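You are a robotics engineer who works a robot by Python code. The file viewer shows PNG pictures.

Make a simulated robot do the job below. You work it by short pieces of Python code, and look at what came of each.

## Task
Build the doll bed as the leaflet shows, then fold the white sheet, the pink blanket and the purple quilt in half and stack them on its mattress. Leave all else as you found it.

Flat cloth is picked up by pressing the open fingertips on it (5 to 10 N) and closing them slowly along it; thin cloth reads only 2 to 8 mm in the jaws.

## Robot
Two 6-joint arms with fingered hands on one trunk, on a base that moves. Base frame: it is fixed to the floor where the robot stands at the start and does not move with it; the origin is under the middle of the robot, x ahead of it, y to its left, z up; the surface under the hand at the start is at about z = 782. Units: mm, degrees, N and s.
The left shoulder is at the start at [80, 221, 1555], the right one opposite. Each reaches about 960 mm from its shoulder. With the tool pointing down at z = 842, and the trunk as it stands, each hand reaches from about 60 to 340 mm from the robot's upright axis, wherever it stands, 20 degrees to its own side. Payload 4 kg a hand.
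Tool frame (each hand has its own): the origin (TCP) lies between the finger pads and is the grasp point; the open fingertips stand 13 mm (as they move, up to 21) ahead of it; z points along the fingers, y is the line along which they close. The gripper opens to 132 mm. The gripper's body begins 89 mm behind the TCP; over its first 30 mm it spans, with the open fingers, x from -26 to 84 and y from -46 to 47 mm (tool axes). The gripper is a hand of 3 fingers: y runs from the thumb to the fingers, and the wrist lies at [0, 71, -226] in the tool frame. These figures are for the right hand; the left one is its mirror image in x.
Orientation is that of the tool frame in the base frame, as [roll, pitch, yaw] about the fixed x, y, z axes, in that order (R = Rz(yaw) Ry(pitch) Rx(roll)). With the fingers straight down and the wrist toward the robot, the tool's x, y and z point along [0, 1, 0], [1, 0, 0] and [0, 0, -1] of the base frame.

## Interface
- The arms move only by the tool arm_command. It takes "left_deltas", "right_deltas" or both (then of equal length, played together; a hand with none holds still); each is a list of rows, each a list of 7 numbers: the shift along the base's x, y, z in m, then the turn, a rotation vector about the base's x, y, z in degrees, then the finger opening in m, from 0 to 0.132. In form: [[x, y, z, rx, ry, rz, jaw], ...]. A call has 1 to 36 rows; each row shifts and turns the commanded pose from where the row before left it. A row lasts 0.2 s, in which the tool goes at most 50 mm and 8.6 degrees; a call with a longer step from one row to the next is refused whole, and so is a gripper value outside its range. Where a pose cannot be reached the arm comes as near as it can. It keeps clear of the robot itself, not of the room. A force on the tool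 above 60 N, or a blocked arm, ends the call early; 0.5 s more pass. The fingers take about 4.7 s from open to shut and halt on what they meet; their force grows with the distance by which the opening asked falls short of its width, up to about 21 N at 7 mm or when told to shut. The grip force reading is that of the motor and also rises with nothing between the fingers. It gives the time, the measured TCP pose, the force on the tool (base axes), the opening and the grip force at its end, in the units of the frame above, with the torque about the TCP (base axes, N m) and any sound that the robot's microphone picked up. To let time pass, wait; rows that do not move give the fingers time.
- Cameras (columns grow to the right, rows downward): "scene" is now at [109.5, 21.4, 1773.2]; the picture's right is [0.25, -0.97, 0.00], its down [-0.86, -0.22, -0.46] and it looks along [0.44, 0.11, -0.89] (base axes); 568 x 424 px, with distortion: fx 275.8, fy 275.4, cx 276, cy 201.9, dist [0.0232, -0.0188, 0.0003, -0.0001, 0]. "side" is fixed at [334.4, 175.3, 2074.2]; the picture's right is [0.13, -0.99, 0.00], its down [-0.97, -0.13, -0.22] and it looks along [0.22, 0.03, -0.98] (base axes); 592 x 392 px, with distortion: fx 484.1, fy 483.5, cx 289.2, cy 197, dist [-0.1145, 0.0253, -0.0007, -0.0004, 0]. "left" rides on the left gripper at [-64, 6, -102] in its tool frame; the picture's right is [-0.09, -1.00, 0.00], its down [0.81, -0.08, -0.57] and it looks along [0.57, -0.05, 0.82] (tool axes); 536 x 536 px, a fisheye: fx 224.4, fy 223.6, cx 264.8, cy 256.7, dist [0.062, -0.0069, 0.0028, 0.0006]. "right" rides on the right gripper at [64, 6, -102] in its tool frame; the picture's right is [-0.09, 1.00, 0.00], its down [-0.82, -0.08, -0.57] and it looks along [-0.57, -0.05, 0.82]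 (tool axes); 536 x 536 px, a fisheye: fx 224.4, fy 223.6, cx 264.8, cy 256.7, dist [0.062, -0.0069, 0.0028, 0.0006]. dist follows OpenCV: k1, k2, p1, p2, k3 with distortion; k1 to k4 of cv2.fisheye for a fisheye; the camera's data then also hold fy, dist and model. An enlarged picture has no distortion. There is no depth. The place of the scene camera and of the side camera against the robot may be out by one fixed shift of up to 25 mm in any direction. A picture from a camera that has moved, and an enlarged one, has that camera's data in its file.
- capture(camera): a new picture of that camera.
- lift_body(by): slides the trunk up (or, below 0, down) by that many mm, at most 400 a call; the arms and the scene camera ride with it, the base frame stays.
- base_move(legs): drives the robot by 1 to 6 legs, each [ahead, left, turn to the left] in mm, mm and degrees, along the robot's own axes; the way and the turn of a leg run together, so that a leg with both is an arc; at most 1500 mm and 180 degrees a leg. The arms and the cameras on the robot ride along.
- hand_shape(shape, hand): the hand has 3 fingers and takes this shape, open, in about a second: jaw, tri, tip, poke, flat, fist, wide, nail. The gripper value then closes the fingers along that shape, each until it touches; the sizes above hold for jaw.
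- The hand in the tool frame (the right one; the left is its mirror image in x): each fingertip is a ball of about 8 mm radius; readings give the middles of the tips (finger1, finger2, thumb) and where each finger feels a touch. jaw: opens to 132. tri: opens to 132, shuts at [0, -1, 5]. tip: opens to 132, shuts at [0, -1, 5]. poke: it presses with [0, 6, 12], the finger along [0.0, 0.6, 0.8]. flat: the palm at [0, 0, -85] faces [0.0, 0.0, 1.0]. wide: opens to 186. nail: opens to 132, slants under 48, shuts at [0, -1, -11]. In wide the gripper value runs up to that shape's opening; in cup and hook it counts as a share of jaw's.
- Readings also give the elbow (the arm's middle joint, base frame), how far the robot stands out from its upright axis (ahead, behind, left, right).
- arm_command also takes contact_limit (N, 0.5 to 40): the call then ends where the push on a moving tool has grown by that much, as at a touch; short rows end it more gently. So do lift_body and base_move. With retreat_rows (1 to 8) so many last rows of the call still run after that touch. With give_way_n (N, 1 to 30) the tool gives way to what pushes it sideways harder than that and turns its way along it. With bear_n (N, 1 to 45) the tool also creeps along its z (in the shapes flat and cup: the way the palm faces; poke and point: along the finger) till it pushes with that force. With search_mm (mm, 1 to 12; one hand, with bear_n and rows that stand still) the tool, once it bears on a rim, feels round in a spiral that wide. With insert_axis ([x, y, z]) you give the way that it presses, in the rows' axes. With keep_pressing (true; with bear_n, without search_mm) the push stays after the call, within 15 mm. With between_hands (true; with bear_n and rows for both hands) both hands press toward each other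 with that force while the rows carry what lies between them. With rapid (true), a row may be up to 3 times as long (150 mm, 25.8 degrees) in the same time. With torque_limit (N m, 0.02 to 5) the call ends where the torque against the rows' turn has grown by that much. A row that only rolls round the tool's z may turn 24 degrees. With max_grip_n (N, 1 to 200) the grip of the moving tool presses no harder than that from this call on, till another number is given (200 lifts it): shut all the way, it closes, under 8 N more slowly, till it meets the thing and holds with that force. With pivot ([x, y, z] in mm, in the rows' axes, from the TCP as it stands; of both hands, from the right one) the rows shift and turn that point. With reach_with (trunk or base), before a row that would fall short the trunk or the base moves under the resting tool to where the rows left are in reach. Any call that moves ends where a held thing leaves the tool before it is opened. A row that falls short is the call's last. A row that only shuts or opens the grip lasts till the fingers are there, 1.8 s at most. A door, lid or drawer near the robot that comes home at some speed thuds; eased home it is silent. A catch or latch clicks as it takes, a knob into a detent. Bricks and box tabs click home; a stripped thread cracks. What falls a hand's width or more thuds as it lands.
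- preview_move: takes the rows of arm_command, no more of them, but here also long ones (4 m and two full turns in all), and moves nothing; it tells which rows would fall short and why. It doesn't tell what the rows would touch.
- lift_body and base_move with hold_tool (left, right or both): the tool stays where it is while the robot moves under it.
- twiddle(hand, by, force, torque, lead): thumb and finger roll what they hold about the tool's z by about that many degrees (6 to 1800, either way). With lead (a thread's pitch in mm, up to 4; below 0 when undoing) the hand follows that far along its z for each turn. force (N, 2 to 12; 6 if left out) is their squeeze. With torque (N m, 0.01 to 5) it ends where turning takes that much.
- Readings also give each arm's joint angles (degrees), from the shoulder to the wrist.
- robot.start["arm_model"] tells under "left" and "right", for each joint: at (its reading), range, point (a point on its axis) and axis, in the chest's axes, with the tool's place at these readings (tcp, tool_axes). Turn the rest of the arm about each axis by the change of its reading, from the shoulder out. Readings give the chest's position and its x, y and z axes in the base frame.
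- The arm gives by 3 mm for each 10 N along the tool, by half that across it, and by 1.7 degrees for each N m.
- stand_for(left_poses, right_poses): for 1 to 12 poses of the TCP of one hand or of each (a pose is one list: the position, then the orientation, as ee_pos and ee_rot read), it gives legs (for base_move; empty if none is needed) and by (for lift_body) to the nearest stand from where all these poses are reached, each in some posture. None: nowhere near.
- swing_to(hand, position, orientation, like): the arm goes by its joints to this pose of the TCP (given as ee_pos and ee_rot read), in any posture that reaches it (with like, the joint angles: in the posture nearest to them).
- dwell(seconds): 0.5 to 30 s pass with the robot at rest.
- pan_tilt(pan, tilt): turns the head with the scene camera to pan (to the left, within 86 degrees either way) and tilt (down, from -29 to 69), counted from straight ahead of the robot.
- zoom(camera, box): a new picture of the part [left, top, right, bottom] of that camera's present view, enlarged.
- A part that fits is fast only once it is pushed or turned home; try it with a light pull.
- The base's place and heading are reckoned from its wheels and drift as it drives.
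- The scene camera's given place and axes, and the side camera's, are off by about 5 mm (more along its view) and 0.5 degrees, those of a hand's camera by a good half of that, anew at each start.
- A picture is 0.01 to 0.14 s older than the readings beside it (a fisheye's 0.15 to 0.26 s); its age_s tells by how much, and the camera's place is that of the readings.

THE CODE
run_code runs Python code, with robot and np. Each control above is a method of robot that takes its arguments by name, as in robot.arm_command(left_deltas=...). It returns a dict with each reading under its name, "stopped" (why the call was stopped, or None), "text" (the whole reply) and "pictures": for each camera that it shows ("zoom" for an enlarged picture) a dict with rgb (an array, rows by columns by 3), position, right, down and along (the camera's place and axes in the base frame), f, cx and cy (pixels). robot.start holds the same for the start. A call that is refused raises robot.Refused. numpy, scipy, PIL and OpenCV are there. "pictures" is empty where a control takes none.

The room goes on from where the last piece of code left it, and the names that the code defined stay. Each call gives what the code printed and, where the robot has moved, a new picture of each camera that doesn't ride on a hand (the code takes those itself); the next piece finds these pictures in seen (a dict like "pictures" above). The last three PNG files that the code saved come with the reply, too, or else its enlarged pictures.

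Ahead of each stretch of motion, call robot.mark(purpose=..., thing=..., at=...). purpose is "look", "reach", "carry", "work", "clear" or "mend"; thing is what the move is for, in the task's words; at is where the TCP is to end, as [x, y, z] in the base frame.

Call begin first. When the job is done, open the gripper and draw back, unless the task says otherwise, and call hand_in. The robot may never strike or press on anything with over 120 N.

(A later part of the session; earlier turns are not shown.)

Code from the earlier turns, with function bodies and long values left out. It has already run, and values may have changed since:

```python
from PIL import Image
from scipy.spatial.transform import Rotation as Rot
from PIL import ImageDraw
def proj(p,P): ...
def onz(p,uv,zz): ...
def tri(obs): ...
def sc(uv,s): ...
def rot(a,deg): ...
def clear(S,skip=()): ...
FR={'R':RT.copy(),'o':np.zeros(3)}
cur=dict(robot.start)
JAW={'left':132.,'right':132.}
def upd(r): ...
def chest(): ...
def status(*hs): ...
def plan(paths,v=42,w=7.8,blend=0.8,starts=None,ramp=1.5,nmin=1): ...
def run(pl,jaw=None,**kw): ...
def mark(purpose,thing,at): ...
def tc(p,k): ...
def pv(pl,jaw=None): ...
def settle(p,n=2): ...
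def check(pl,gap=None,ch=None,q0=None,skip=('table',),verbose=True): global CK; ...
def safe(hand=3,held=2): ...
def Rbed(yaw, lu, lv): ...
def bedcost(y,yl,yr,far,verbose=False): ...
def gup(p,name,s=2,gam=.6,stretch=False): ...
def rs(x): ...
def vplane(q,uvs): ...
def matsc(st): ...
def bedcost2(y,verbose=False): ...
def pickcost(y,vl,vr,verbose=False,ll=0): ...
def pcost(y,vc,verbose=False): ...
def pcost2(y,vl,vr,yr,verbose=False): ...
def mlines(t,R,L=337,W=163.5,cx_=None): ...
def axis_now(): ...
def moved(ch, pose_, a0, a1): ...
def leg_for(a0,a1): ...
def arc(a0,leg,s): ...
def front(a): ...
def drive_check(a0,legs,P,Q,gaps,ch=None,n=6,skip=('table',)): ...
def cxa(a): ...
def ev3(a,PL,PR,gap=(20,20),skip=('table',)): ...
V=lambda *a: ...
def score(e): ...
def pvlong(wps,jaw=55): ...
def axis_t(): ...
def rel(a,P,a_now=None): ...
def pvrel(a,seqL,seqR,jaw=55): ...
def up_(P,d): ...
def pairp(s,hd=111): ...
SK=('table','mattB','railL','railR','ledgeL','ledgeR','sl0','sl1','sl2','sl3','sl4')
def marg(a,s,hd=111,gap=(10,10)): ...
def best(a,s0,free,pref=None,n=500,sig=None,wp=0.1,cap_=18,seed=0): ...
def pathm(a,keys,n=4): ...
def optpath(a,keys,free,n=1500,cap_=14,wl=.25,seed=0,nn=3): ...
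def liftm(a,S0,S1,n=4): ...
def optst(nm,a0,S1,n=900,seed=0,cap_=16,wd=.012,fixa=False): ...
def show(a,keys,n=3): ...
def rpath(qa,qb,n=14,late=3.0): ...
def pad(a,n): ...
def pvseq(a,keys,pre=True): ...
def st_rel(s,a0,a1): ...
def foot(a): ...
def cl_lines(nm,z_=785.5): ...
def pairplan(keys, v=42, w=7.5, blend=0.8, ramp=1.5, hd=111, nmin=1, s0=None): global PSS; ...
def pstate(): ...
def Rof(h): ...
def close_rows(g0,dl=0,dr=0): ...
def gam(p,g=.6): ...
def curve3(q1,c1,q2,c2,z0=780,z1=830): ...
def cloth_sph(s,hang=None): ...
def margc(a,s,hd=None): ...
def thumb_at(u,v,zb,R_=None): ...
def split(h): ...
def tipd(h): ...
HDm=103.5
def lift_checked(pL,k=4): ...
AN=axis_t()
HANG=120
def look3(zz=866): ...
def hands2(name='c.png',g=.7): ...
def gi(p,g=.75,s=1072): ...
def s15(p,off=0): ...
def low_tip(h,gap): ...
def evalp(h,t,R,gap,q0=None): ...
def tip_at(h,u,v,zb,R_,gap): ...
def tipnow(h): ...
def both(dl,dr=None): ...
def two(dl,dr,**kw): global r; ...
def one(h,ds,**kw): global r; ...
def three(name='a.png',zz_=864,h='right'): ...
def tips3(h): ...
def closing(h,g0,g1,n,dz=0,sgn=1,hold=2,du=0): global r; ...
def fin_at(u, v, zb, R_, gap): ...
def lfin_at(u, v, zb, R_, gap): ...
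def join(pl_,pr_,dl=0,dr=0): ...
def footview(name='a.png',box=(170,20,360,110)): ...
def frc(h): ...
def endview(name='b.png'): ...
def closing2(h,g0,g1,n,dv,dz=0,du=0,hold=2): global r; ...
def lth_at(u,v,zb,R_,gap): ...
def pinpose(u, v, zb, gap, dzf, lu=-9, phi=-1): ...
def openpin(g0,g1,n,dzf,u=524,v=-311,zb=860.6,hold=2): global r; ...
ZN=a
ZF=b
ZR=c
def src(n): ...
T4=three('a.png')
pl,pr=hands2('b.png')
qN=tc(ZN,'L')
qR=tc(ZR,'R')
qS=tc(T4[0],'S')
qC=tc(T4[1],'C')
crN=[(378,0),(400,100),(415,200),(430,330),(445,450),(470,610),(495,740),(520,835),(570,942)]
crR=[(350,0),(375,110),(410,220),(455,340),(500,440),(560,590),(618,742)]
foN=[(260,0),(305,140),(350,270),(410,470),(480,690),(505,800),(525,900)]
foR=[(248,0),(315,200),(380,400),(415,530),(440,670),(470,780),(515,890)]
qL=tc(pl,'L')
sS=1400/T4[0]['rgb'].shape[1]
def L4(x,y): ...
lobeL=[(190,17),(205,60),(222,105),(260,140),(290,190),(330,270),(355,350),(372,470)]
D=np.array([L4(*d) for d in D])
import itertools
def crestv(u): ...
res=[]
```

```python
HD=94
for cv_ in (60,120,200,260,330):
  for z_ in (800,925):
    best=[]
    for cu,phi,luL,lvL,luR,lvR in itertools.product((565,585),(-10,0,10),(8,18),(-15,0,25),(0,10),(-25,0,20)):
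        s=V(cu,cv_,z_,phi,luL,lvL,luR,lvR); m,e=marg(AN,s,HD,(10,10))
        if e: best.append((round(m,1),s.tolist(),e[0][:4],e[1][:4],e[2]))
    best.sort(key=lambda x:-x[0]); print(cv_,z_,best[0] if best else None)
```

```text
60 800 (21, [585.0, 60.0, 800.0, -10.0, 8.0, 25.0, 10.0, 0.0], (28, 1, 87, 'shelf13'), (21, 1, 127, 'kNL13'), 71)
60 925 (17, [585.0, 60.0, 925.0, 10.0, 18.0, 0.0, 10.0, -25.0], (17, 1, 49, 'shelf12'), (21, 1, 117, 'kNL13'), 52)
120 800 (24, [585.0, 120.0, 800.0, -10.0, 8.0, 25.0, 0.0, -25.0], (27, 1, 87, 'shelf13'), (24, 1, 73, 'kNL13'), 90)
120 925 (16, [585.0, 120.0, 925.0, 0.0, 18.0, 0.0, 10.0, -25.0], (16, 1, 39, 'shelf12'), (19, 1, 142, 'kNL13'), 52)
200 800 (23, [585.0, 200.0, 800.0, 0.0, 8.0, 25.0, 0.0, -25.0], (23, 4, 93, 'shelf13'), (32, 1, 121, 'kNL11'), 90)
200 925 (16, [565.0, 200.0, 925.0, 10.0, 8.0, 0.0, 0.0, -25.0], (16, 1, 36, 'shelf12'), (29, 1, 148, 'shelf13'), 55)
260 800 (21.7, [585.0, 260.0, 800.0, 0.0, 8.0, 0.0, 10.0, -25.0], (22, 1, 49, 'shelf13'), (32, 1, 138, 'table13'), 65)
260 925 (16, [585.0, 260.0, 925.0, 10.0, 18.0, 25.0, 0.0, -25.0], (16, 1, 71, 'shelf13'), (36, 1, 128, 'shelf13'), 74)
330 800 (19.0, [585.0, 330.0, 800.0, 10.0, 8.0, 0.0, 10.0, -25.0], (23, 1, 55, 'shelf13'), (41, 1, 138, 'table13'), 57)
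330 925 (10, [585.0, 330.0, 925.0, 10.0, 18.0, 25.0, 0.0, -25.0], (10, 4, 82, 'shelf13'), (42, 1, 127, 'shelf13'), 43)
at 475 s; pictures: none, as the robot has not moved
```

```python
HDm=95; print(HANG); HANG=120
for cv_,z_ in ((-200,940),(-170,985),(-130,985),(-90,985),(-50,970),(0,940)):
    best=[]
    for cu,phi,luL,lvL,luR,lvR in itertools.product((600,620,640,655),(5,15,25),(12,22,30),(10,30,55),(10,20),(10,35)):
        s=V(cu,cv_,z_,phi,luL,lvL,luR,lvR)
        cc=clear(cloth_sph(s),('mattB','pillowB','table'))
        if cc[0]<6 and z_>960: continue
        m,e=marg(AN,s,HDm,(10,10))
        if e and m>=8: best.append((lvL+luL*.5+lvR*.3-m*1.5,round(m,1),s.tolist(),e[0][:4],e[1][:6],e[2],cc))
    best.sort(key=lambda x:x[0]); print(cv_,z_)
    for b_ in best[:3]: print('  ',b_[1:])
```

```text
120
-200 940
   (11, [600.0, -200.0, 940.0, 5.0, 22.0, 10.0, 20.0, 10.0], (37, 5, 42, 'shelf12'), (11, 4, 95, 'rdoor13', 18, 'kNL25'), 48, (-19.3, 'sl06'))
   (12, [600.0, -200.0, 940.0, 25.0, 12.0, 10.0, 20.0, 35.0], (12, 5, 44, 'shelf12'), (13, 1, 127, 'rdoor13', 22, 'kNL27'), 78, (-20.0, 'ledgeL24'))
   (10.0, [620.0, -200.0, 940.0, 5.0, 22.0, 10.0, 20.0, 10.0], (40, 5, 22, 'shelf12'), (11, 4, 95, 'rdoor13', 24, 'kNL25'), 48, (-19.3, 'sl221'))
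-170 985
   (8, [640.0, -170.0, 985.0, 5.0, 22.0, 10.0, 20.0, 10.0], (41, 1, 19, 'shelf12'), (8, 4, 125, 'rdoor13', 64, 'kNL17'), 48, (10.5, 'pNL0'))
   (12, [640.0, -170.0, 985.0, 15.0, 22.0, 10.0, 20.0, 35.0], (29, 5, 35, 'shelf12'), (12, 4, 176, 'rdoor5', 57, 'kNL26'), 54, (13.5, 'railL21'))
   (9, [655.0, -170.0, 985.0, 5.0, 30.0, 10.0, 20.0, 10.0], (39, 1, 23, 'shelf12'), (9, 4, 126, 'rdoor13', 72, 'kNL17'), 29, (13.5, 'railL30'))
-130 985
   (12, [655.0, -130.0, 985.0, 5.0, 22.0, 55.0, 20.0, 10.0], (27, 1, 31, 'shelf13'), (12, 4, 165, 'rdoor13', 69, 'kNL17'), 93, (16.0, 'railL0'))
   (13, [640.0, -130.0, 985.0, 15.0, 12.0, 55.0, 20.0, 35.0], (23, 1, 40, 'shelf13'), (13, 4, 176, 'rdoor5', 59, 'kNL25'), 78, (12.0, 'pNL0'))
   (12.7, [655.0, -130.0, 985.0, 15.0, 12.0, 55.0, 20.0, 35.0], (25, 1, 28, 'shelf13'), (13, 4, 177, 'rdoor5', 68, 'kNL25'), 78, (13.5, 'railL3'))
-90 985
   (15, [600.0, -90.0, 985.0, 5.0, 12.0, 55.0, 20.0, 10.0], (21, 1, 40, 'shelf13'), (15, 4, 175, 'rdoor5', 54, 'kNL17'), 110, (25.3, 'kNL1'))
   (15, [600.0, -90.0, 985.0, 5.0, 22.0, 55.0, 20.0, 10.0], (17, 1, 75, 'shelf13'), (15, 4, 175, 'rdoor5', 54, 'kNL17'), 93, (25.3, 'kNL1'))
   (15, [620.0, -90.0, 985.0, 5.0, 22.0, 55.0, 20.0, 10.0], (19, 1, 58, 'shelf13'), (15, 4, 176, 'rdoor5', 57, 'kNL17'), 93, (25.4, 'kNL1'))
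-50 970
   (9.2, [600.0, -50.0, 970.0, 25.0, 12.0, 10.0, 20.0, 35.0], (24, 1, 54, 'shelf12'), (14, 1, 167, 'rdoor5', 50, 'kNL17'), 78, (24.4, 'kNL1'))
   (13, [600.0, -50.0, 970.0, 15.0, 12.0, 30.0, 20.0, 10.0], (18, 1, 45, 'shelf12'), (13, 4, 175, 'rdoor5', 56, 'kNL17'), 78, (44.4, 'kNL1'))
   (16, [600.0, -50.0, 970.0, 5.0, 22.0, 30.0, 20.0, 10.0], (18, 1, 53, 'shelf12'), (16, 1, 172, 'rdoor5', 71, 'kNL17'), 60, (64.1, 'rackY30'))
0 940
   (14, [600.0, 0.0, 940.0, 25.0, 12.0, 10.0, 20.0, 10.0], (19, 1, 47, 'shelf12'), (14, 4, 175, 'rdoor5', 67, 'kNL20'), 67, (31.3, 'rackY30'))
   (16, [600.0, 0.0, 940.0, 5.0, 22.0, 10.0, 20.0, 10.0], (19, 1, 45, 'shelf12'), (16, 1, 170, 'rdoor5', 99, 'kNL20'), 48, (20.4, 'rackY30'))
   (16.0, [600.0, 0.0, 940.0, 15.0, 22.0, 10.0, 20.0, 10.0], (17, 1, 63, 'shelf12'), (17, 1, 172, 'rdoor5', 81, 'kNL20'), 48, (23.2, 'rackY30'))
at 475 s; pictures: none, as the robot has not moved
```

```python
print(cur['left_fingertips'],cur['right_fingertips'],JAW)
Rp=rot([0,0,1],16); nP=Rp[:,1]; dP=Rp[:,0]
RL1=Rp@Rbed(90,12,-4); RR1=Rp@Rbed(-90,11,3)
L0=V(716.5,-177.5,866); R0=V(543,-237,0)+11.5*nP+V(0,0,863.8)
def ltip(h,P,R_,g): return tip_at(h,P[0],P[1],P[2],R_,g)
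def tipsof(h,p,g):
    t,R_=p; return (np.array([[12,g/2+8,5],[-12,g/2+8,5],[0,-g/2-8.5,4]])@R_.T+t-V(0,0,8)).round(1).tolist()
gL,gR=24,32
print(tipsof('left',ltip('left',L0,RL1,gL),gL),tipsof('left',ltip('left',L0,RL1,0),0)); print(tipsof('right',ltip('right',R0,RR1,gR),gR),tipsof('right',ltip('right',R0,RR1,0),0))
HL=ltip('left',L0+V(0,0,36)+3*nP,RL1,gL); HR=ltip('right',R0+V(0,0,34),RR1,gR)
pl_=plan({'left':[(V(680,-203,945),rot([0,0,1],10)@Rbed(90,10,0)),HL]},v=22,w=4)
pr_=plan({'right':[(V(440,-254,962),Rbed(-90,19,18)),(V(505,-258,964),Rbed(-86,17,16)),(V(540,-254,935),Rbed(-78,12,7)),HR]},v=26,w=5)
PA=join(pl_,pr_,0,0); check(PA,{'left':50,'right':60},skip=SK); print(safe(),len(pl_['left']),len(pr_['right']))
pv(PA,{'left':gL,'right':gR})
```

```text
[[-11.4, 33.2, 4.7], [11.7, 33.5, 5.5], [0.4, -34.3, 3.9]] [[11.5, 45.9, 5.0], [-11.8, 45.0, 5.6], [-0.2, -47.0, 3.6]] {'left': 50.0, 'right': 76.0}
[[705.3, -180.5, 863.0], [727.9, -174.4, 868.0], [727.5, -216.4, 863.7]] [[705.3, -180.5, 863.0], [727.9, -174.4, 868.0], [720.9, -193.4, 865.3]]
[[564.4, -268.7, 868.1], [541.9, -275.4, 863.5], [539.6, -225.5, 864.3]] [[555.6, -237.9, 866.4], [533.0, -244.7, 861.9], [539.6, -225.5, 864.3]]
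left 11 rows; joint margin (23, 6, 5) arm (31.6, 'shelf11', 7) hand (54.2, 'pillowB23', 7) held (999,) dq 5 q end [-27.  28.  65.   7. -56. 149.]
right 11 rows; joint margin (-1, 8, 4) arm (39.9, 'rdoor13', 10) hand (32.6, 'kNL26', 10) held (999,) dq 6 q end [   2.    7.   95.   38. -116.   58.]
  arm to arm (41, 10, 43, 20)
False 8 11
right hand would fall short: row 10 (row 10: joint 5 at its end (1 is at the shoulder); short by 13.0 mm and 5.0 degrees; the last pose is in reach with the trunk moved by 50.0 mm; with reach_with the robot looks for a place from which the rows are in reach)
left fingertips at the last pose, as now bent (base frame): [[743.0, -71.0, 913.0], [721.0, -79.0, 907.0], [758.0, -137.0, 907.0]]
right fingertips at the last pose, as now bent (base frame): [[606.0, -218.0, 911.0], [584.0, -226.0, 907.0], [560.0, -137.0, 905.0]]
at 475 s; pictures: scene, side
```

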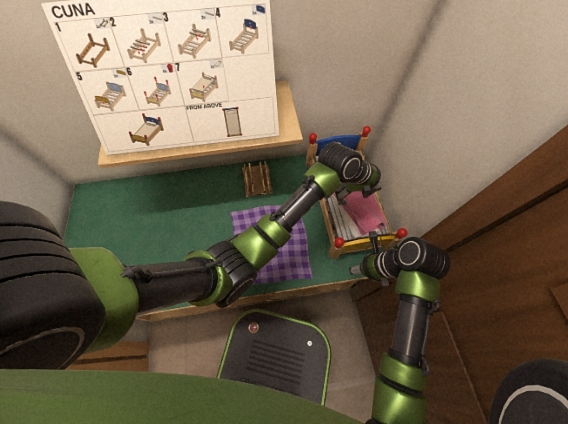

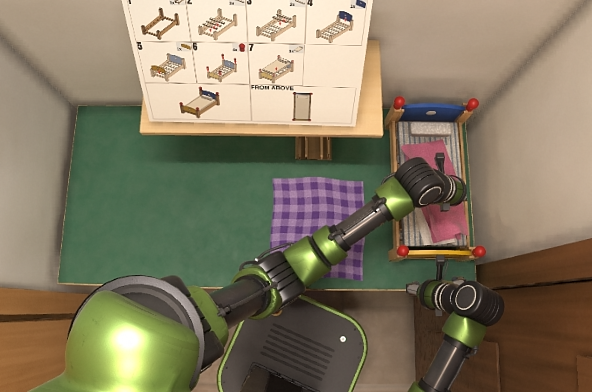

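```python
keys=[((630,-212,872,16,12,-4,11,3),91),((630,-212,905,16,12,-4,11,3),91),((636,-205,950,13,20,12,16,10),91),((638,-175,986,12,24,22,20,15),91),((634,-130,988,12,26,34,20,15),91),((612,-90,985,14,24,38,20,15),91),((598,-45,972,12,22,28,20,10),91),((585,190,918,0,16,5,8,-15),91),((585,310,800,0,10,10,8,-10),91),
 ((560.8,36.5,789,-1.3,0,-0.3,0,0.3),106.5),((545,48,928,1,2,52,5,30),103),((655,-118,993,6,1,68,15,56),103),((642,-316,994,0,5,66,4,68),103),((642,-217,884,0,6,45,-1,45),103)]
for s,hd in keys:
    print(s)
    for dz in (0,40,80):
        m,e=marg([*AN,1467+dz],V(*s),hd,(20,20)); print('    ',dz,round(m),(e[0][:4],e[1][:6],e[2]) if e else None)
```

```text
(630, -212, 872, 16, 12, -4, 11, 3)
     0 3 ((24, 5, 32, 'shelf12'), (3, 4, 48, 'rdoor13', 22, 'kNL27'), 40)
     40 9 ((26, 5, 32, 'shelf12'), (9, 4, 47, 'rdoor13', 22, 'kNL27'), 40)
     80 13 ((28, 5, 32, 'shelf12'), (15, 4, 47, 'rdoor13', 22, 'kNL27'), 40)
(630, -212, 905, 16, 12, -4, 11, 3)
     0 -1 ((23, 5, 29, 'shelf12'), (-1, 4, 48, 'rdoor13', 31, 'kNL27'), 40)
     40 4 ((24, 5, 29, 'shelf12'), (4, 4, 47, 'rdoor13', 31, 'kNL27'), 40)
     80 10 ((26, 5, 29, 'shelf12'), (10, 4, 47, 'rdoor13', 31, 'kNL27'), 40)
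(636, -205, 950, 13, 20, 12, 16, 10)
     0 2 ((30, 5, 19, 'shelf12'), (2, 4, 74, 'rdoor13', 48, 'kNL25'), 35)
     40 7 ((32, 5, 20, 'shelf12'), (7, 4, 74, 'rdoor13', 48, 'kNL25'), 35)
     80 9 ((34, 5, 20, 'shelf12'), (13, 4, 74, 'rdoor13', 48, 'kNL25'), 35)
(638, -175, 986, 12, 24, 22, 20, 15)
     0 4 ((33, 1, 37, 'shelf12'), (4, 4, 119, 'rdoor13', 64, 'kNL23'), 40)
     40 10 ((33, 1, 37, 'shelf12'), (10, 4, 119, 'rdoor13', 64, 'kNL23'), 40)
     80 12 ((33, 1, 38, 'shelf12'), (16, 4, 119, 'rdoor13', 64, 'kNL23'), 40)
(634, -130, 988, 12, 26, 34, 20, 15)
     0 7 ((23, 1, 56, 'shelf12'), (7, 4, 164, 'rdoor13', 63, 'kNL23'), 47)
     40 8 ((23, 1, 58, 'shelf12'), (13, 4, 164, 'rdoor13', 63, 'kNL23'), 47)
     80 8 ((24, 1, 61, 'shelf12'), (19, 4, 164, 'rdoor13', 63, 'kNL23'), 47)
(612, -90, 985, 14, 24, 38, 20, 15)
     0 9 ((16, 1, 84, 'shelf12'), (9, 4, 176, 'rdoor5', 54, 'kNL17'), 54)
     40 15 ((16, 1, 86, 'shelf12'), (15, 4, 176, 'rdoor5', 54, 'kNL17'), 54)
     80 15 ((16, 1, 89, 'shelf13'), (16, 1, 176, 'rdoor5', 54, 'kNL17'), 54)
(598, -45, 972, 12, 22, 28, 20, 10)
     0 14 ((14, 1, 76, 'shelf12'), (16, 4, 174, 'rdoor5', 63, 'kNL17'), 51)
     40 14 ((14, 1, 78, 'shelf12'), (16, 1, 173, 'rdoor5', 63, 'kNL17'), 51)
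     80 15 ((15, 1, 80, 'shelf12'), (15, 1, 173, 'rdoor5', 63, 'kNL17'), 51)
(585, 190, 918, 0, 16, 5, 8, -15)
     0 14 ((15, 1, 37, 'shelf12'), (27, 1, 182, 'shelf13', 154, 'shelf6'), 41)
     40 14 ((15, 1, 38, 'shelf12'), (27, 1, 183, 'shelf13', 154, 'shelf6'), 41)
     80 14 ((15, 1, 40, 'shelf13'), (27, 1, 185, 'shelf13', 154, 'shelf6'), 41)
(585, 310, 800, 0, 10, 10, 8, -10)
     0 6 ((18, 4, 67, 'shelf13'), (39, 0, 179, 'table13', 224, 'shelf8'), 19)
     40 11 ((23, 4, 67, 'shelf13'), (39, 0, 178, 'table13', 224, 'shelf8'), 33)
     80 16 ((28, 4, 66, 'shelf13'), (27, 2, 177, 'table13', 224, 'shelf8'), 48)
(560.8, 36.5, 789, -1.3, 0, -0.3, 0, 0.3)
     0 20 ((30, 1, 52, 'shelf13'), (20, 1, 86, 'kNL13', 110, 'kNL8'), 78)
     40 22 ((32, 1, 51, 'shelf13'), (22, 1, 86, 'kNL13', 110, 'kNL8'), 78)
     80 23 ((35, 1, 50, 'shelf13'), (24, 1, 86, 'kNL13', 110, 'kNL8'), 78)
(545, 48, 928, 1, 2, 52, 5, 30)
     0 16 ((20, 1, 64, 'shelf13'), (16, 4, 197, 'rdoor0', 166, 'kNL11'), 63)
     40 21 ((22, 1, 63, 'shelf13'), (23, 4, 197, 'rdoor0', 166, 'kNL11'), 63)
     80 18 ((24, 1, 63, 'shelf13'), (25, 1, 197, 'rdoor0', 166, 'kNL11'), 55)
(655, -118, 993, 6, 1, 68, 15, 56)
     0 12 ((38, 1, 50, 'shelf13'), (12, 4, 174, 'shelf13', 69, 'kNL23'), 101)
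     40 18 ((41, 1, 44, 'shelf11'), (18, 4, 174, 'shelf13', 69, 'kNL23'), 88)
     80 16 ((37, 4, 35, 'shelf10'), (24, 4, 173, 'shelf13', 69, 'kNL23'), 76)
(642, -316, 994, 0, 5, 66, 4, 68)
     0 14 ((36, 2, 33, 'shelf11'), (14, 4, 132, 'shelf12', 60, 'kNR23'), 66)
     40 -60 None
     80 -60 None
(642, -217, 884, 0, 6, 45, -1, 45)
     0 17 ((46, 2, 61, 'shelf11'), (17, 4, 112, 'shelf12', 30, 'kNL0'), 55)
     40 18 ((27, 2, 44, 'shelf10'), (24, 4, 112, 'shelf12', 30, 'kNL0'), 55)
     80 -60 None
at 475 s; pictures: none, as the robot has not moved
```

```python
mark('mend','pink blanket',HR[0])
r=upd(robot.lift_body(by=70,hold_tool='left')); status('left','right'); ch=chest(); print(ch[0])
AN=[*AN[:3],float(ch[0][2])]
pl_=plan({'left':[(V(680,-203,945),rot([0,0,1],10)@Rbed(90,10,0)),HL]},v=22,w=4)
pr_=plan({'right':[(V(500,-256,966),Rbed(-86,15,13)),(V(540,-254,935),Rbed(-78,12,6)),HR]},v=26,w=5)
PA=join(pl_,pr_,0,0); check(PA,{'left':50,'right':70},skip=SK); print(safe(),len(pl_['left']),len(pr_['right']))
print(pv(PA,{'left':gL,'right':gR}))
```

```text
t 476.4 stopped None
left [ 599.9 -225.3  957.8] yaw 89.6 zax [ 0.069 -0.101 -0.992] F [ 0.3 -0.  -0.1] gap 49.9 grip 0.1 q [-33.  17.  77.  27. -55. 136.]
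right [ 403.5 -237.9  970.8] yaw -89.8 zax [ 0.209 -0.246 -0.947] F [0.1 0.3 0.3] gap 74.7 grip 0.1 q [   4.  -20.  122.   28. -103.   64.]
[ 146.39682267   95.77688861 1536.7       ]
left 9 rows; joint margin (25, 7, 5) arm (32.0, 'shelf11', 7) hand (54.2, 'pillowB23', 7) held (999,) dq 7 q end [-27.  31.  49.   8. -43. 147.]
right 9 rows; joint margin (7, 0, 1) arm (39.1, 'rdoor13', 8) hand (30.1, 'kNL26', 8) held (999,) dq 7 q end [   2.    7.   83.   35. -107.   51.]
  arm to arm (41, 8, 43, 20)
True 8 9
True
at 476 s; pictures: scene, side
```

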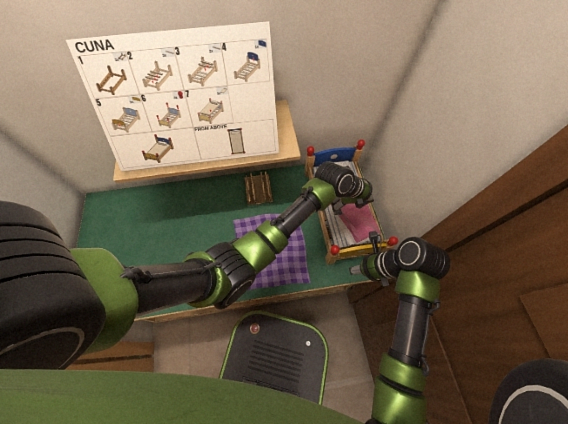

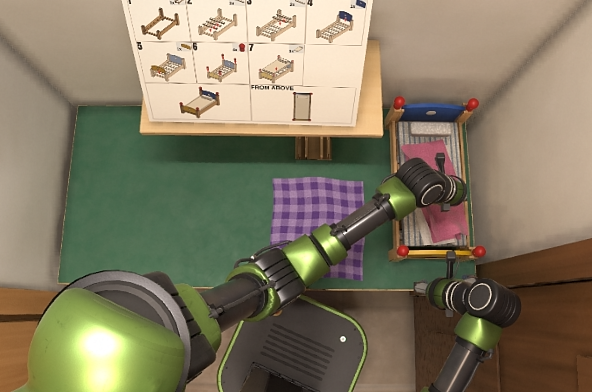

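```python
mark('mend','pink blanket',HR[0])
r=run(settle(PA,1),jaw={'left':gL,'right':gR}); status('left','right'); print(tips3('left'),tips3('right'))
pl,pr=hands2('a.png')
qL=tc(pl,'L'); qR=tc(pr,'R')
W=Image.new('RGB',(1600,800))
for i,(p,q,h,P,R_,g) in enumerate(((pl,qL,'left',L0,RL1,gL),(pr,qR,'right',R0,RR1,gR))):
    im=gi(p,.75,2144); d=ImageDraw.Draw(im)
    for X in tipsof(h,ltip(h,P,R_,g),g):
        uv=(np.array(proj(q,V(*X)))+.5)*4; d.ellipse([uv[0]-6,uv[1]-6,uv[0]+6,uv[1]+6],fill=(0,255,0))
    W.paste(im.crop((600,500,1500,1400)).resize((800,800)),(800*i,0))
W.save('b.png')
```

```text
["left joints allow a turn about the tool's z of: [50.0, -10.0]", "right joints allow a turn about the tool's z of: [120.0, -20.0]", 'stops so far: 1']
t 478.7 stopped None
left [ 720.4 -193.6  913.6] yaw 106.1 zax [ 0.186  0.118 -0.975] F [ 0.2 -0.   0.7] gap 23.9 grip 0.0 q [-28.  30.  52.   8. -44. 148.]
right [ 545.2 -248.4  911.8] yaw -74.3 zax [ 0.199 -0.002 -0.98 ] F [0.1 0.1 1. ] gap 31.3 grip 0.1 q [   2.    6.   85.   35. -107.   51.]
[[727.5, -172.1, 904.6], [705.0, -176.8, 899.8], [727.5, -213.3, 900.5]] [[563.1, -268.0, 902.8], [541.5, -275.0, 897.8], [539.6, -224.3, 898.7]]
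at 479 s; pictures: scene, side, a.png, b.png
```

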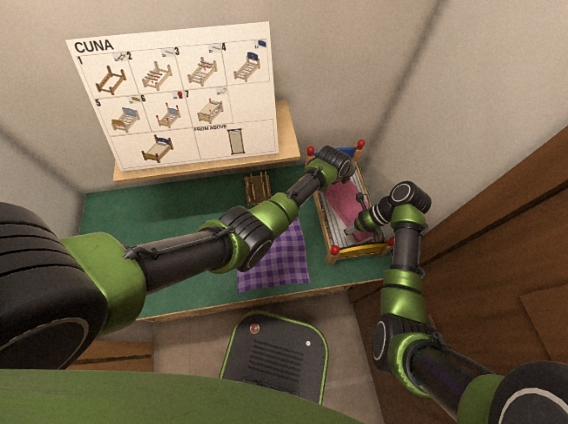

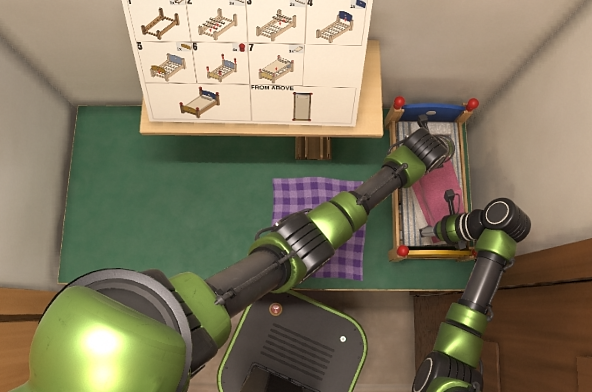

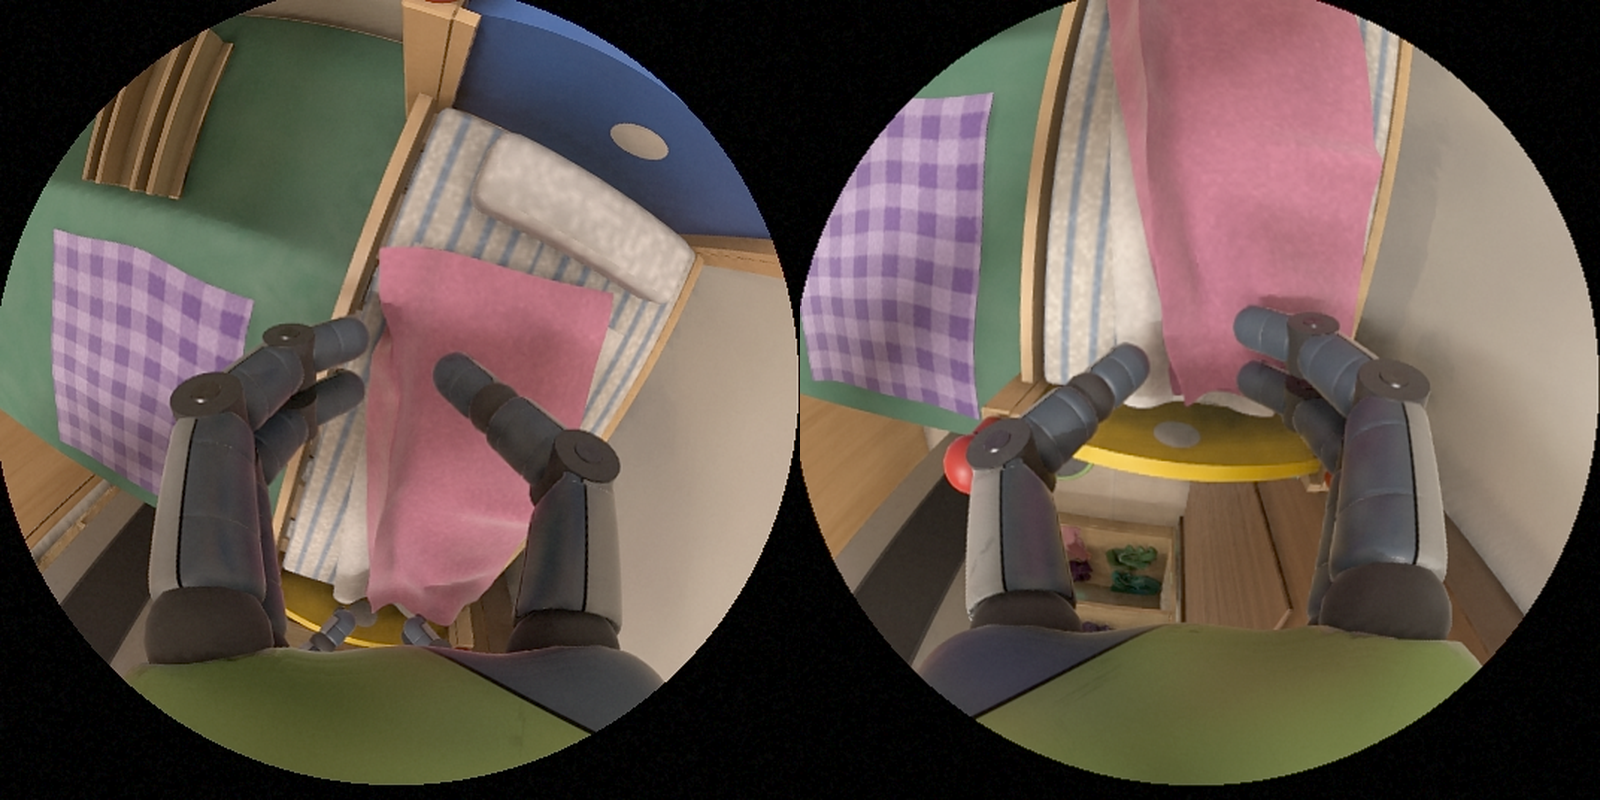

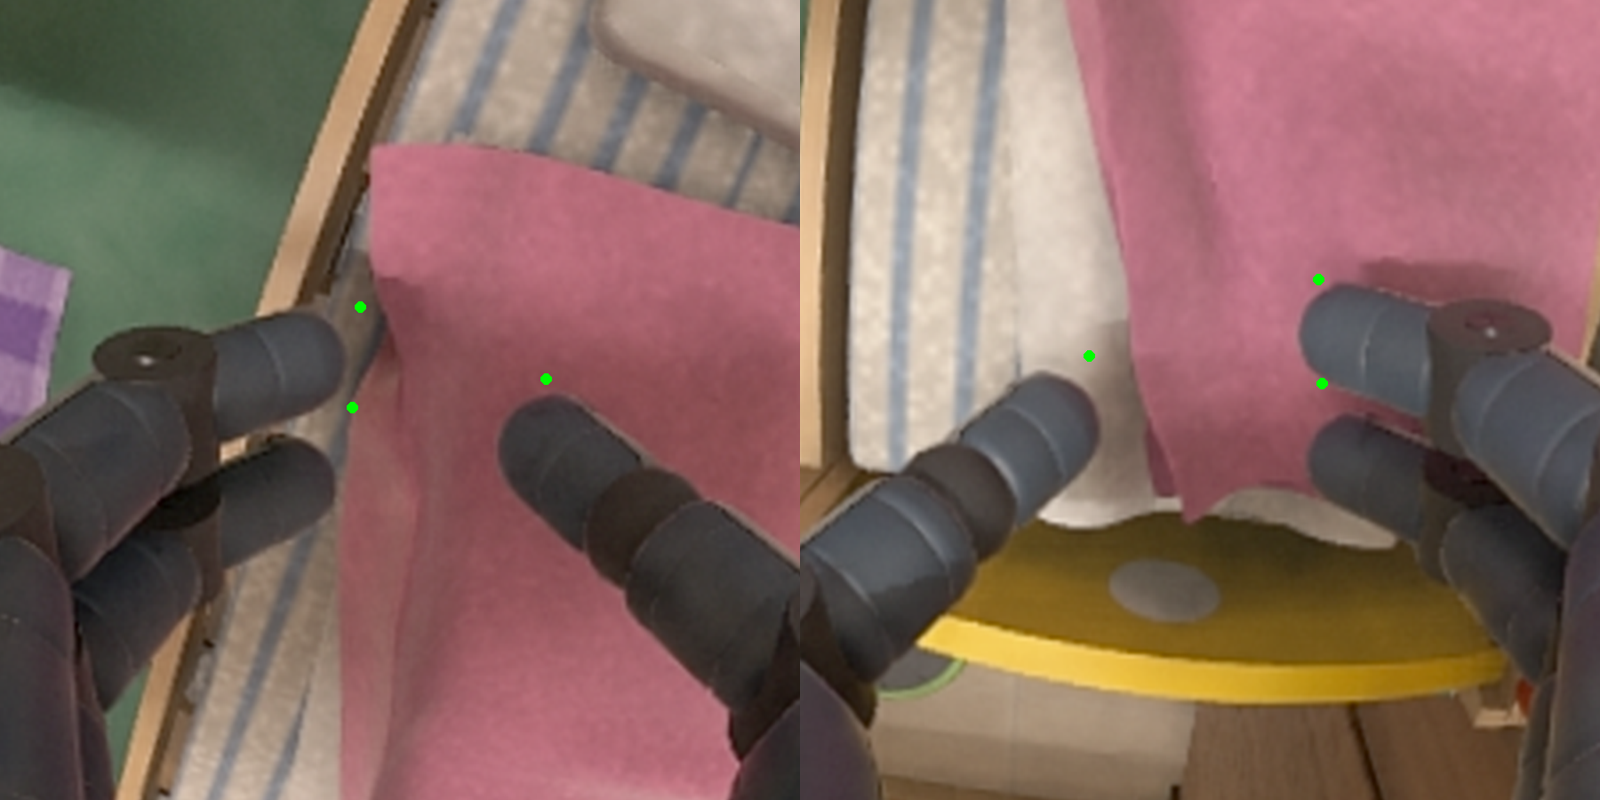

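```python
TL=ltip('left',L0+V(0,0,-.3),RL1,gL); TR=ltip('right',R0+V(0,0,-.5),RR1,gR)
mark('mend','pink blanket',TR[0])
p=plan({'left':[(TL[0]+V(0,0,10)+3*nP,RL1),TL],'right':[(TR[0]+V(0,0,10),RR1),TR]},v=9)
r=run(settle(p,2)); status('left','right'); print(tips3('left'),tips3('right')); frc('left'); frc('right')
pl,pr=hands2('a.png')
W=Image.new('RGB',(1600,800))
for i,p_ in enumerate((pl,pr)): W.paste(gi(p_,.75,2144).crop((600,500,1500,1400)).resize((800,800)),(800*i,0))
W.save('b.png')
```

```text
["left joints allow a turn about the tool's z of: [30.0, -10.0]", "right joints allow a turn about the tool's z of: [120.0, -230.0]", 'stops so far: 1']
t 480.5 stopped None
left [ 721.4 -197.8  877.2] yaw 106.1 zax [ 0.179  0.119 -0.977] F [0.8 0.3 3. ] gap 24.2 grip 0.0 q [-28.  35.  36.  10. -34. 145.]
right [ 545.9 -248.9  878.7] yaw -73.7 zax [ 0.201  0.006 -0.98 ] F [ 0.1 -0.1  6.1] gap 31.6 grip 0.0 q [   2.    8.   78.   34. -103.   47.]
[[728.6, -176.3, 868.2], [706.0, -181.0, 863.5], [728.4, -217.5, 864.0]] [[564.1, -268.3, 869.6], [542.5, -275.5, 864.5], [540.1, -224.8, 865.8]]
['left_mean force: [0.69, 0.43, 2.08]', 'left_ft_torque: [-0.02, 0.06, 0.03]']
['right_mean force: [0.09, -0.06, 5.52]', 'right_ft_torque: [-0.23, 0.08, 0.02]']
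at 481 s; pictures: scene, side, a.png, b.png
```

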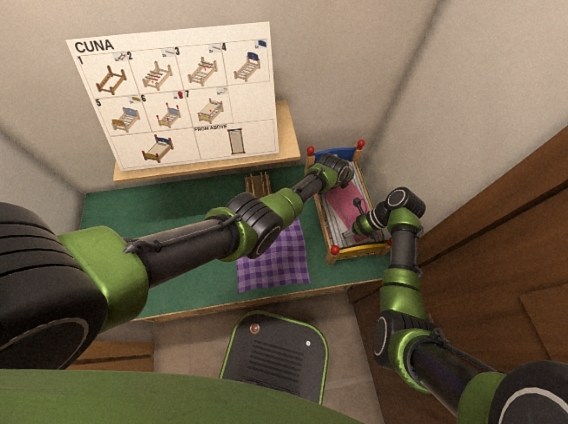

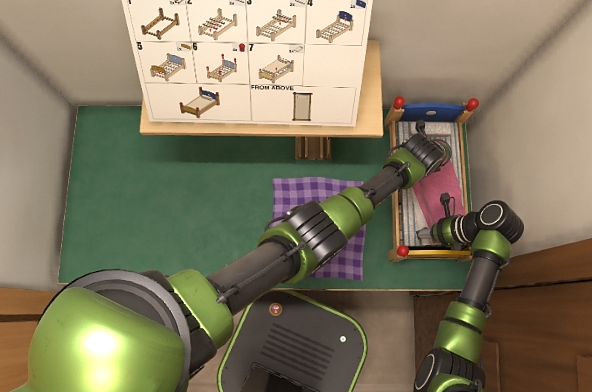

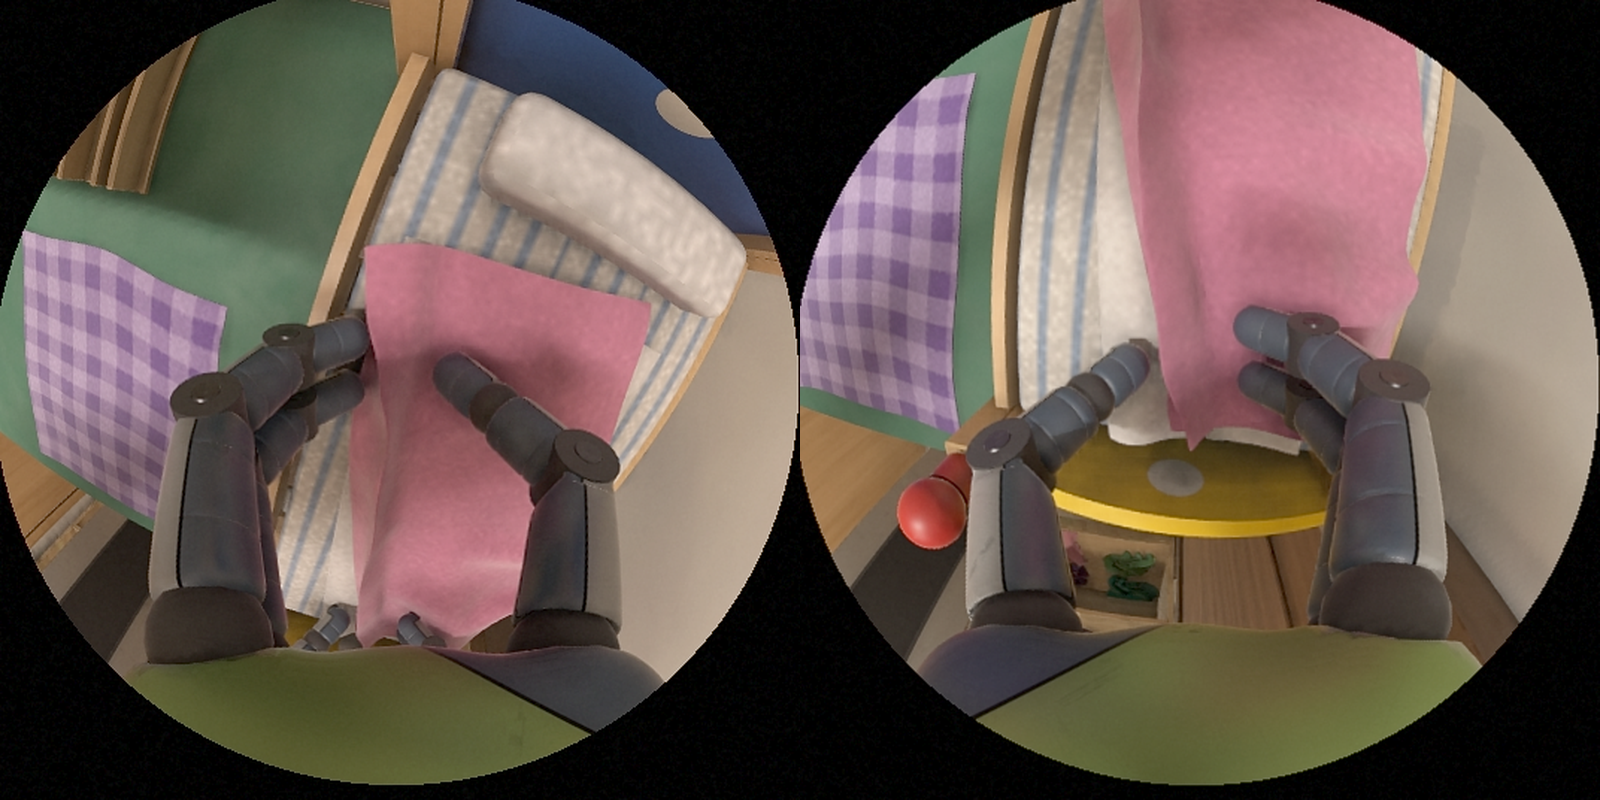

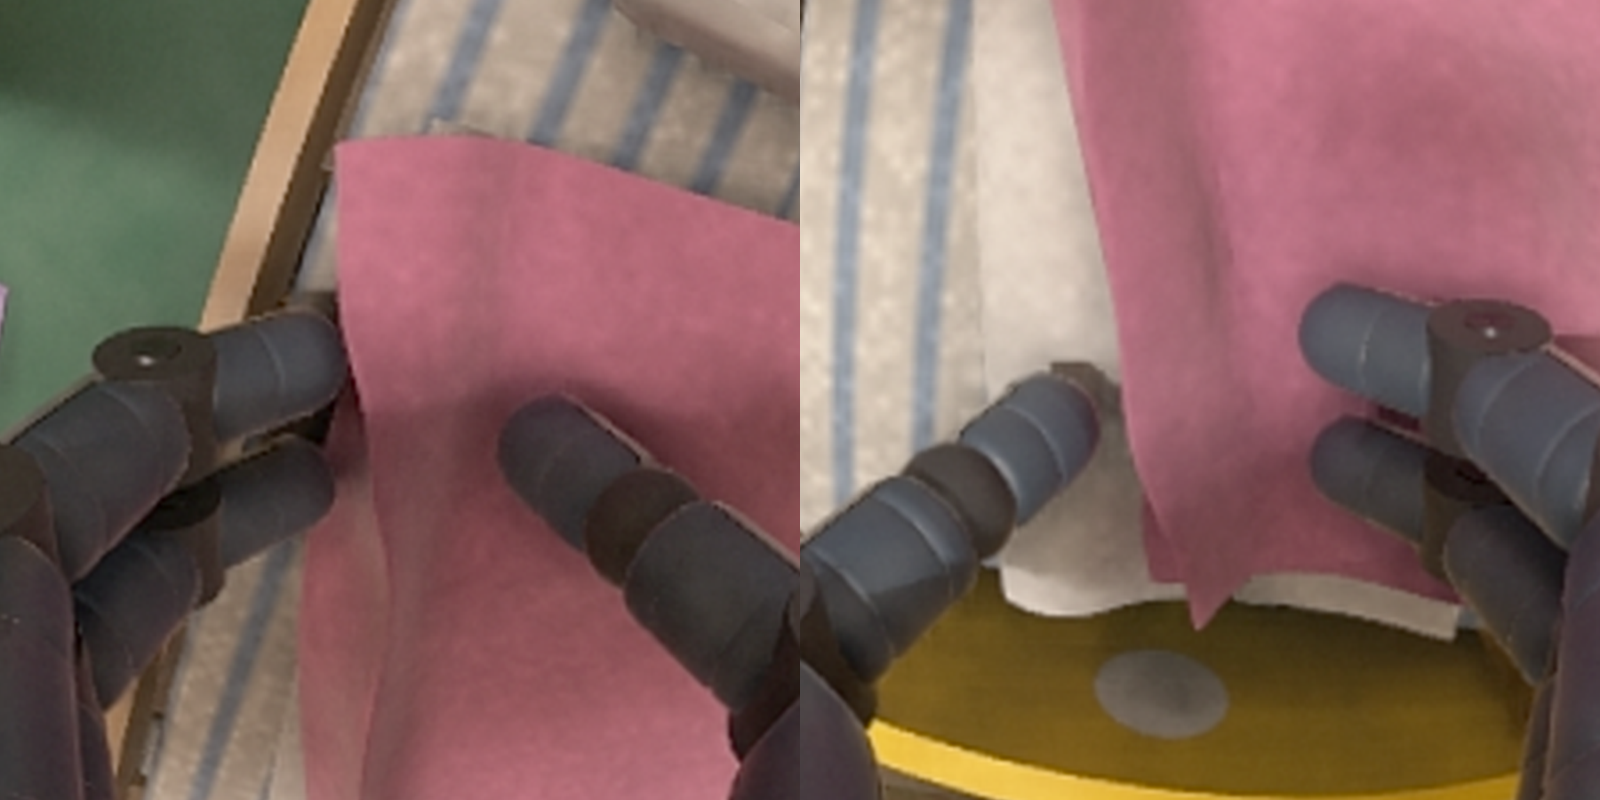

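```python
gsL=[24,24,24,20,16,12,8,4,0,0,0,0]; gsR=[32,28,24,20,16,12,8,4,0,0,0,0]
dzR=[1.4,1.4,1.2,.8,.6,.6,.8,1,1,1,1,1]; dzL=[0,0,0,-.2,-.5,-.7,-.7,-.5,0,0,0,0]
p={'left':[ltip('left',L0+V(0,0,-.3+dz),RL1,g) for g,dz in zip(gsL,dzL)],'right':[ltip('right',R0+V(0,0,-.5+dz),RR1,g) for g,dz in zip(gsR,dzR)]}
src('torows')
mark('mend','pink blanket',p['right'][-1][0])
```

```text
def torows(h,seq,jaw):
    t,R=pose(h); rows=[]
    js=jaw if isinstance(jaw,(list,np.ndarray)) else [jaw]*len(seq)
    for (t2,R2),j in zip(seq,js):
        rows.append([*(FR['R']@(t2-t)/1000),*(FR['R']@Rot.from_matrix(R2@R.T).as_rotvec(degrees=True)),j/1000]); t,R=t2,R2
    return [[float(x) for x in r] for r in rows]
at 481 s; pictures: none, as the robot has not moved
```

```python
def rows_from(p0,seq,js):
    t,R=p0; rows=[]
    for (t2,R2),j in zip(seq,js):
        rows.append([float(x) for x in (*(FR['R']@(t2-t)/1000),*(FR['R']@Rot.from_matrix(R2@R.T).as_rotvec(degrees=True)),j/1000)]); t,R=t2,R2
    return rows
def near2(name='b.png',box=(600,500,1500,1400)):
    global pl,pr
    pl,pr=hands2('a.png'); W=Image.new('RGB',(1600,800))
    for i,p_ in enumerate((pl,pr)): W.paste(gi(p_,.75,2144).crop(box).resize((800,800)),(800*i,0))
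    W.save(name)
r=upd(robot.arm_command(left_deltas=rows_from(TL,p['left'],gsL),right_deltas=rows_from(TR,p['right'],gsR))); JAW['left']=JAW['right']=0
status('left','right'); print(tips3('left'),tips3('right')); frc('left'); frc('right'); print(tipd('left'),tipd('right'))
near2()
```

```text
t 483.6 stopped None
left [ 717.9 -186.4  877.4] yaw 106.1 zax [ 0.177  0.121 -0.977] F [ 0.4 -0.3  2.2] gap 7.4 grip 21.6 q [-27.  31.  43.  10. -37. 145.]
right [ 541.7 -233.8  878.6] yaw -73.7 zax [ 0.2    0.008 -0.98 ] F [ 1.4 -1.3  3.4] gap 0.0 grip 20.5 q [   1.    6.   80.   35. -102.   48.]
[[727.9, -175.5, 869.8], [705.3, -182.1, 864.1], [719.5, -191.6, 868.5]] [[555.9, -236.7, 867.1], [532.9, -243.6, 863.6], [541.8, -228.2, 866.4]]
['left_mean force: [0.34, -0.28, 2.1]', 'left_ft_torque: [-0.01, 0.11, 0.01]']
['right_mean force: [1.21, -1.1, 3.92]', 'right_ft_torque: [-0.01, 0.03, 0.04]']
([[-12.3, 7.7, 2.7], [11.9, 7.2, 3.5], [0.0, -5.5, 0.5]], array([18.2, 17.7])) ([[11.8, 6.6, 6.2], [-12.4, 6.6, 5.0], [0.9, -5.6, 4.2]], array([16.5, 18.1]))
at 484 s; pictures: scene, side, a.png, b.png
```

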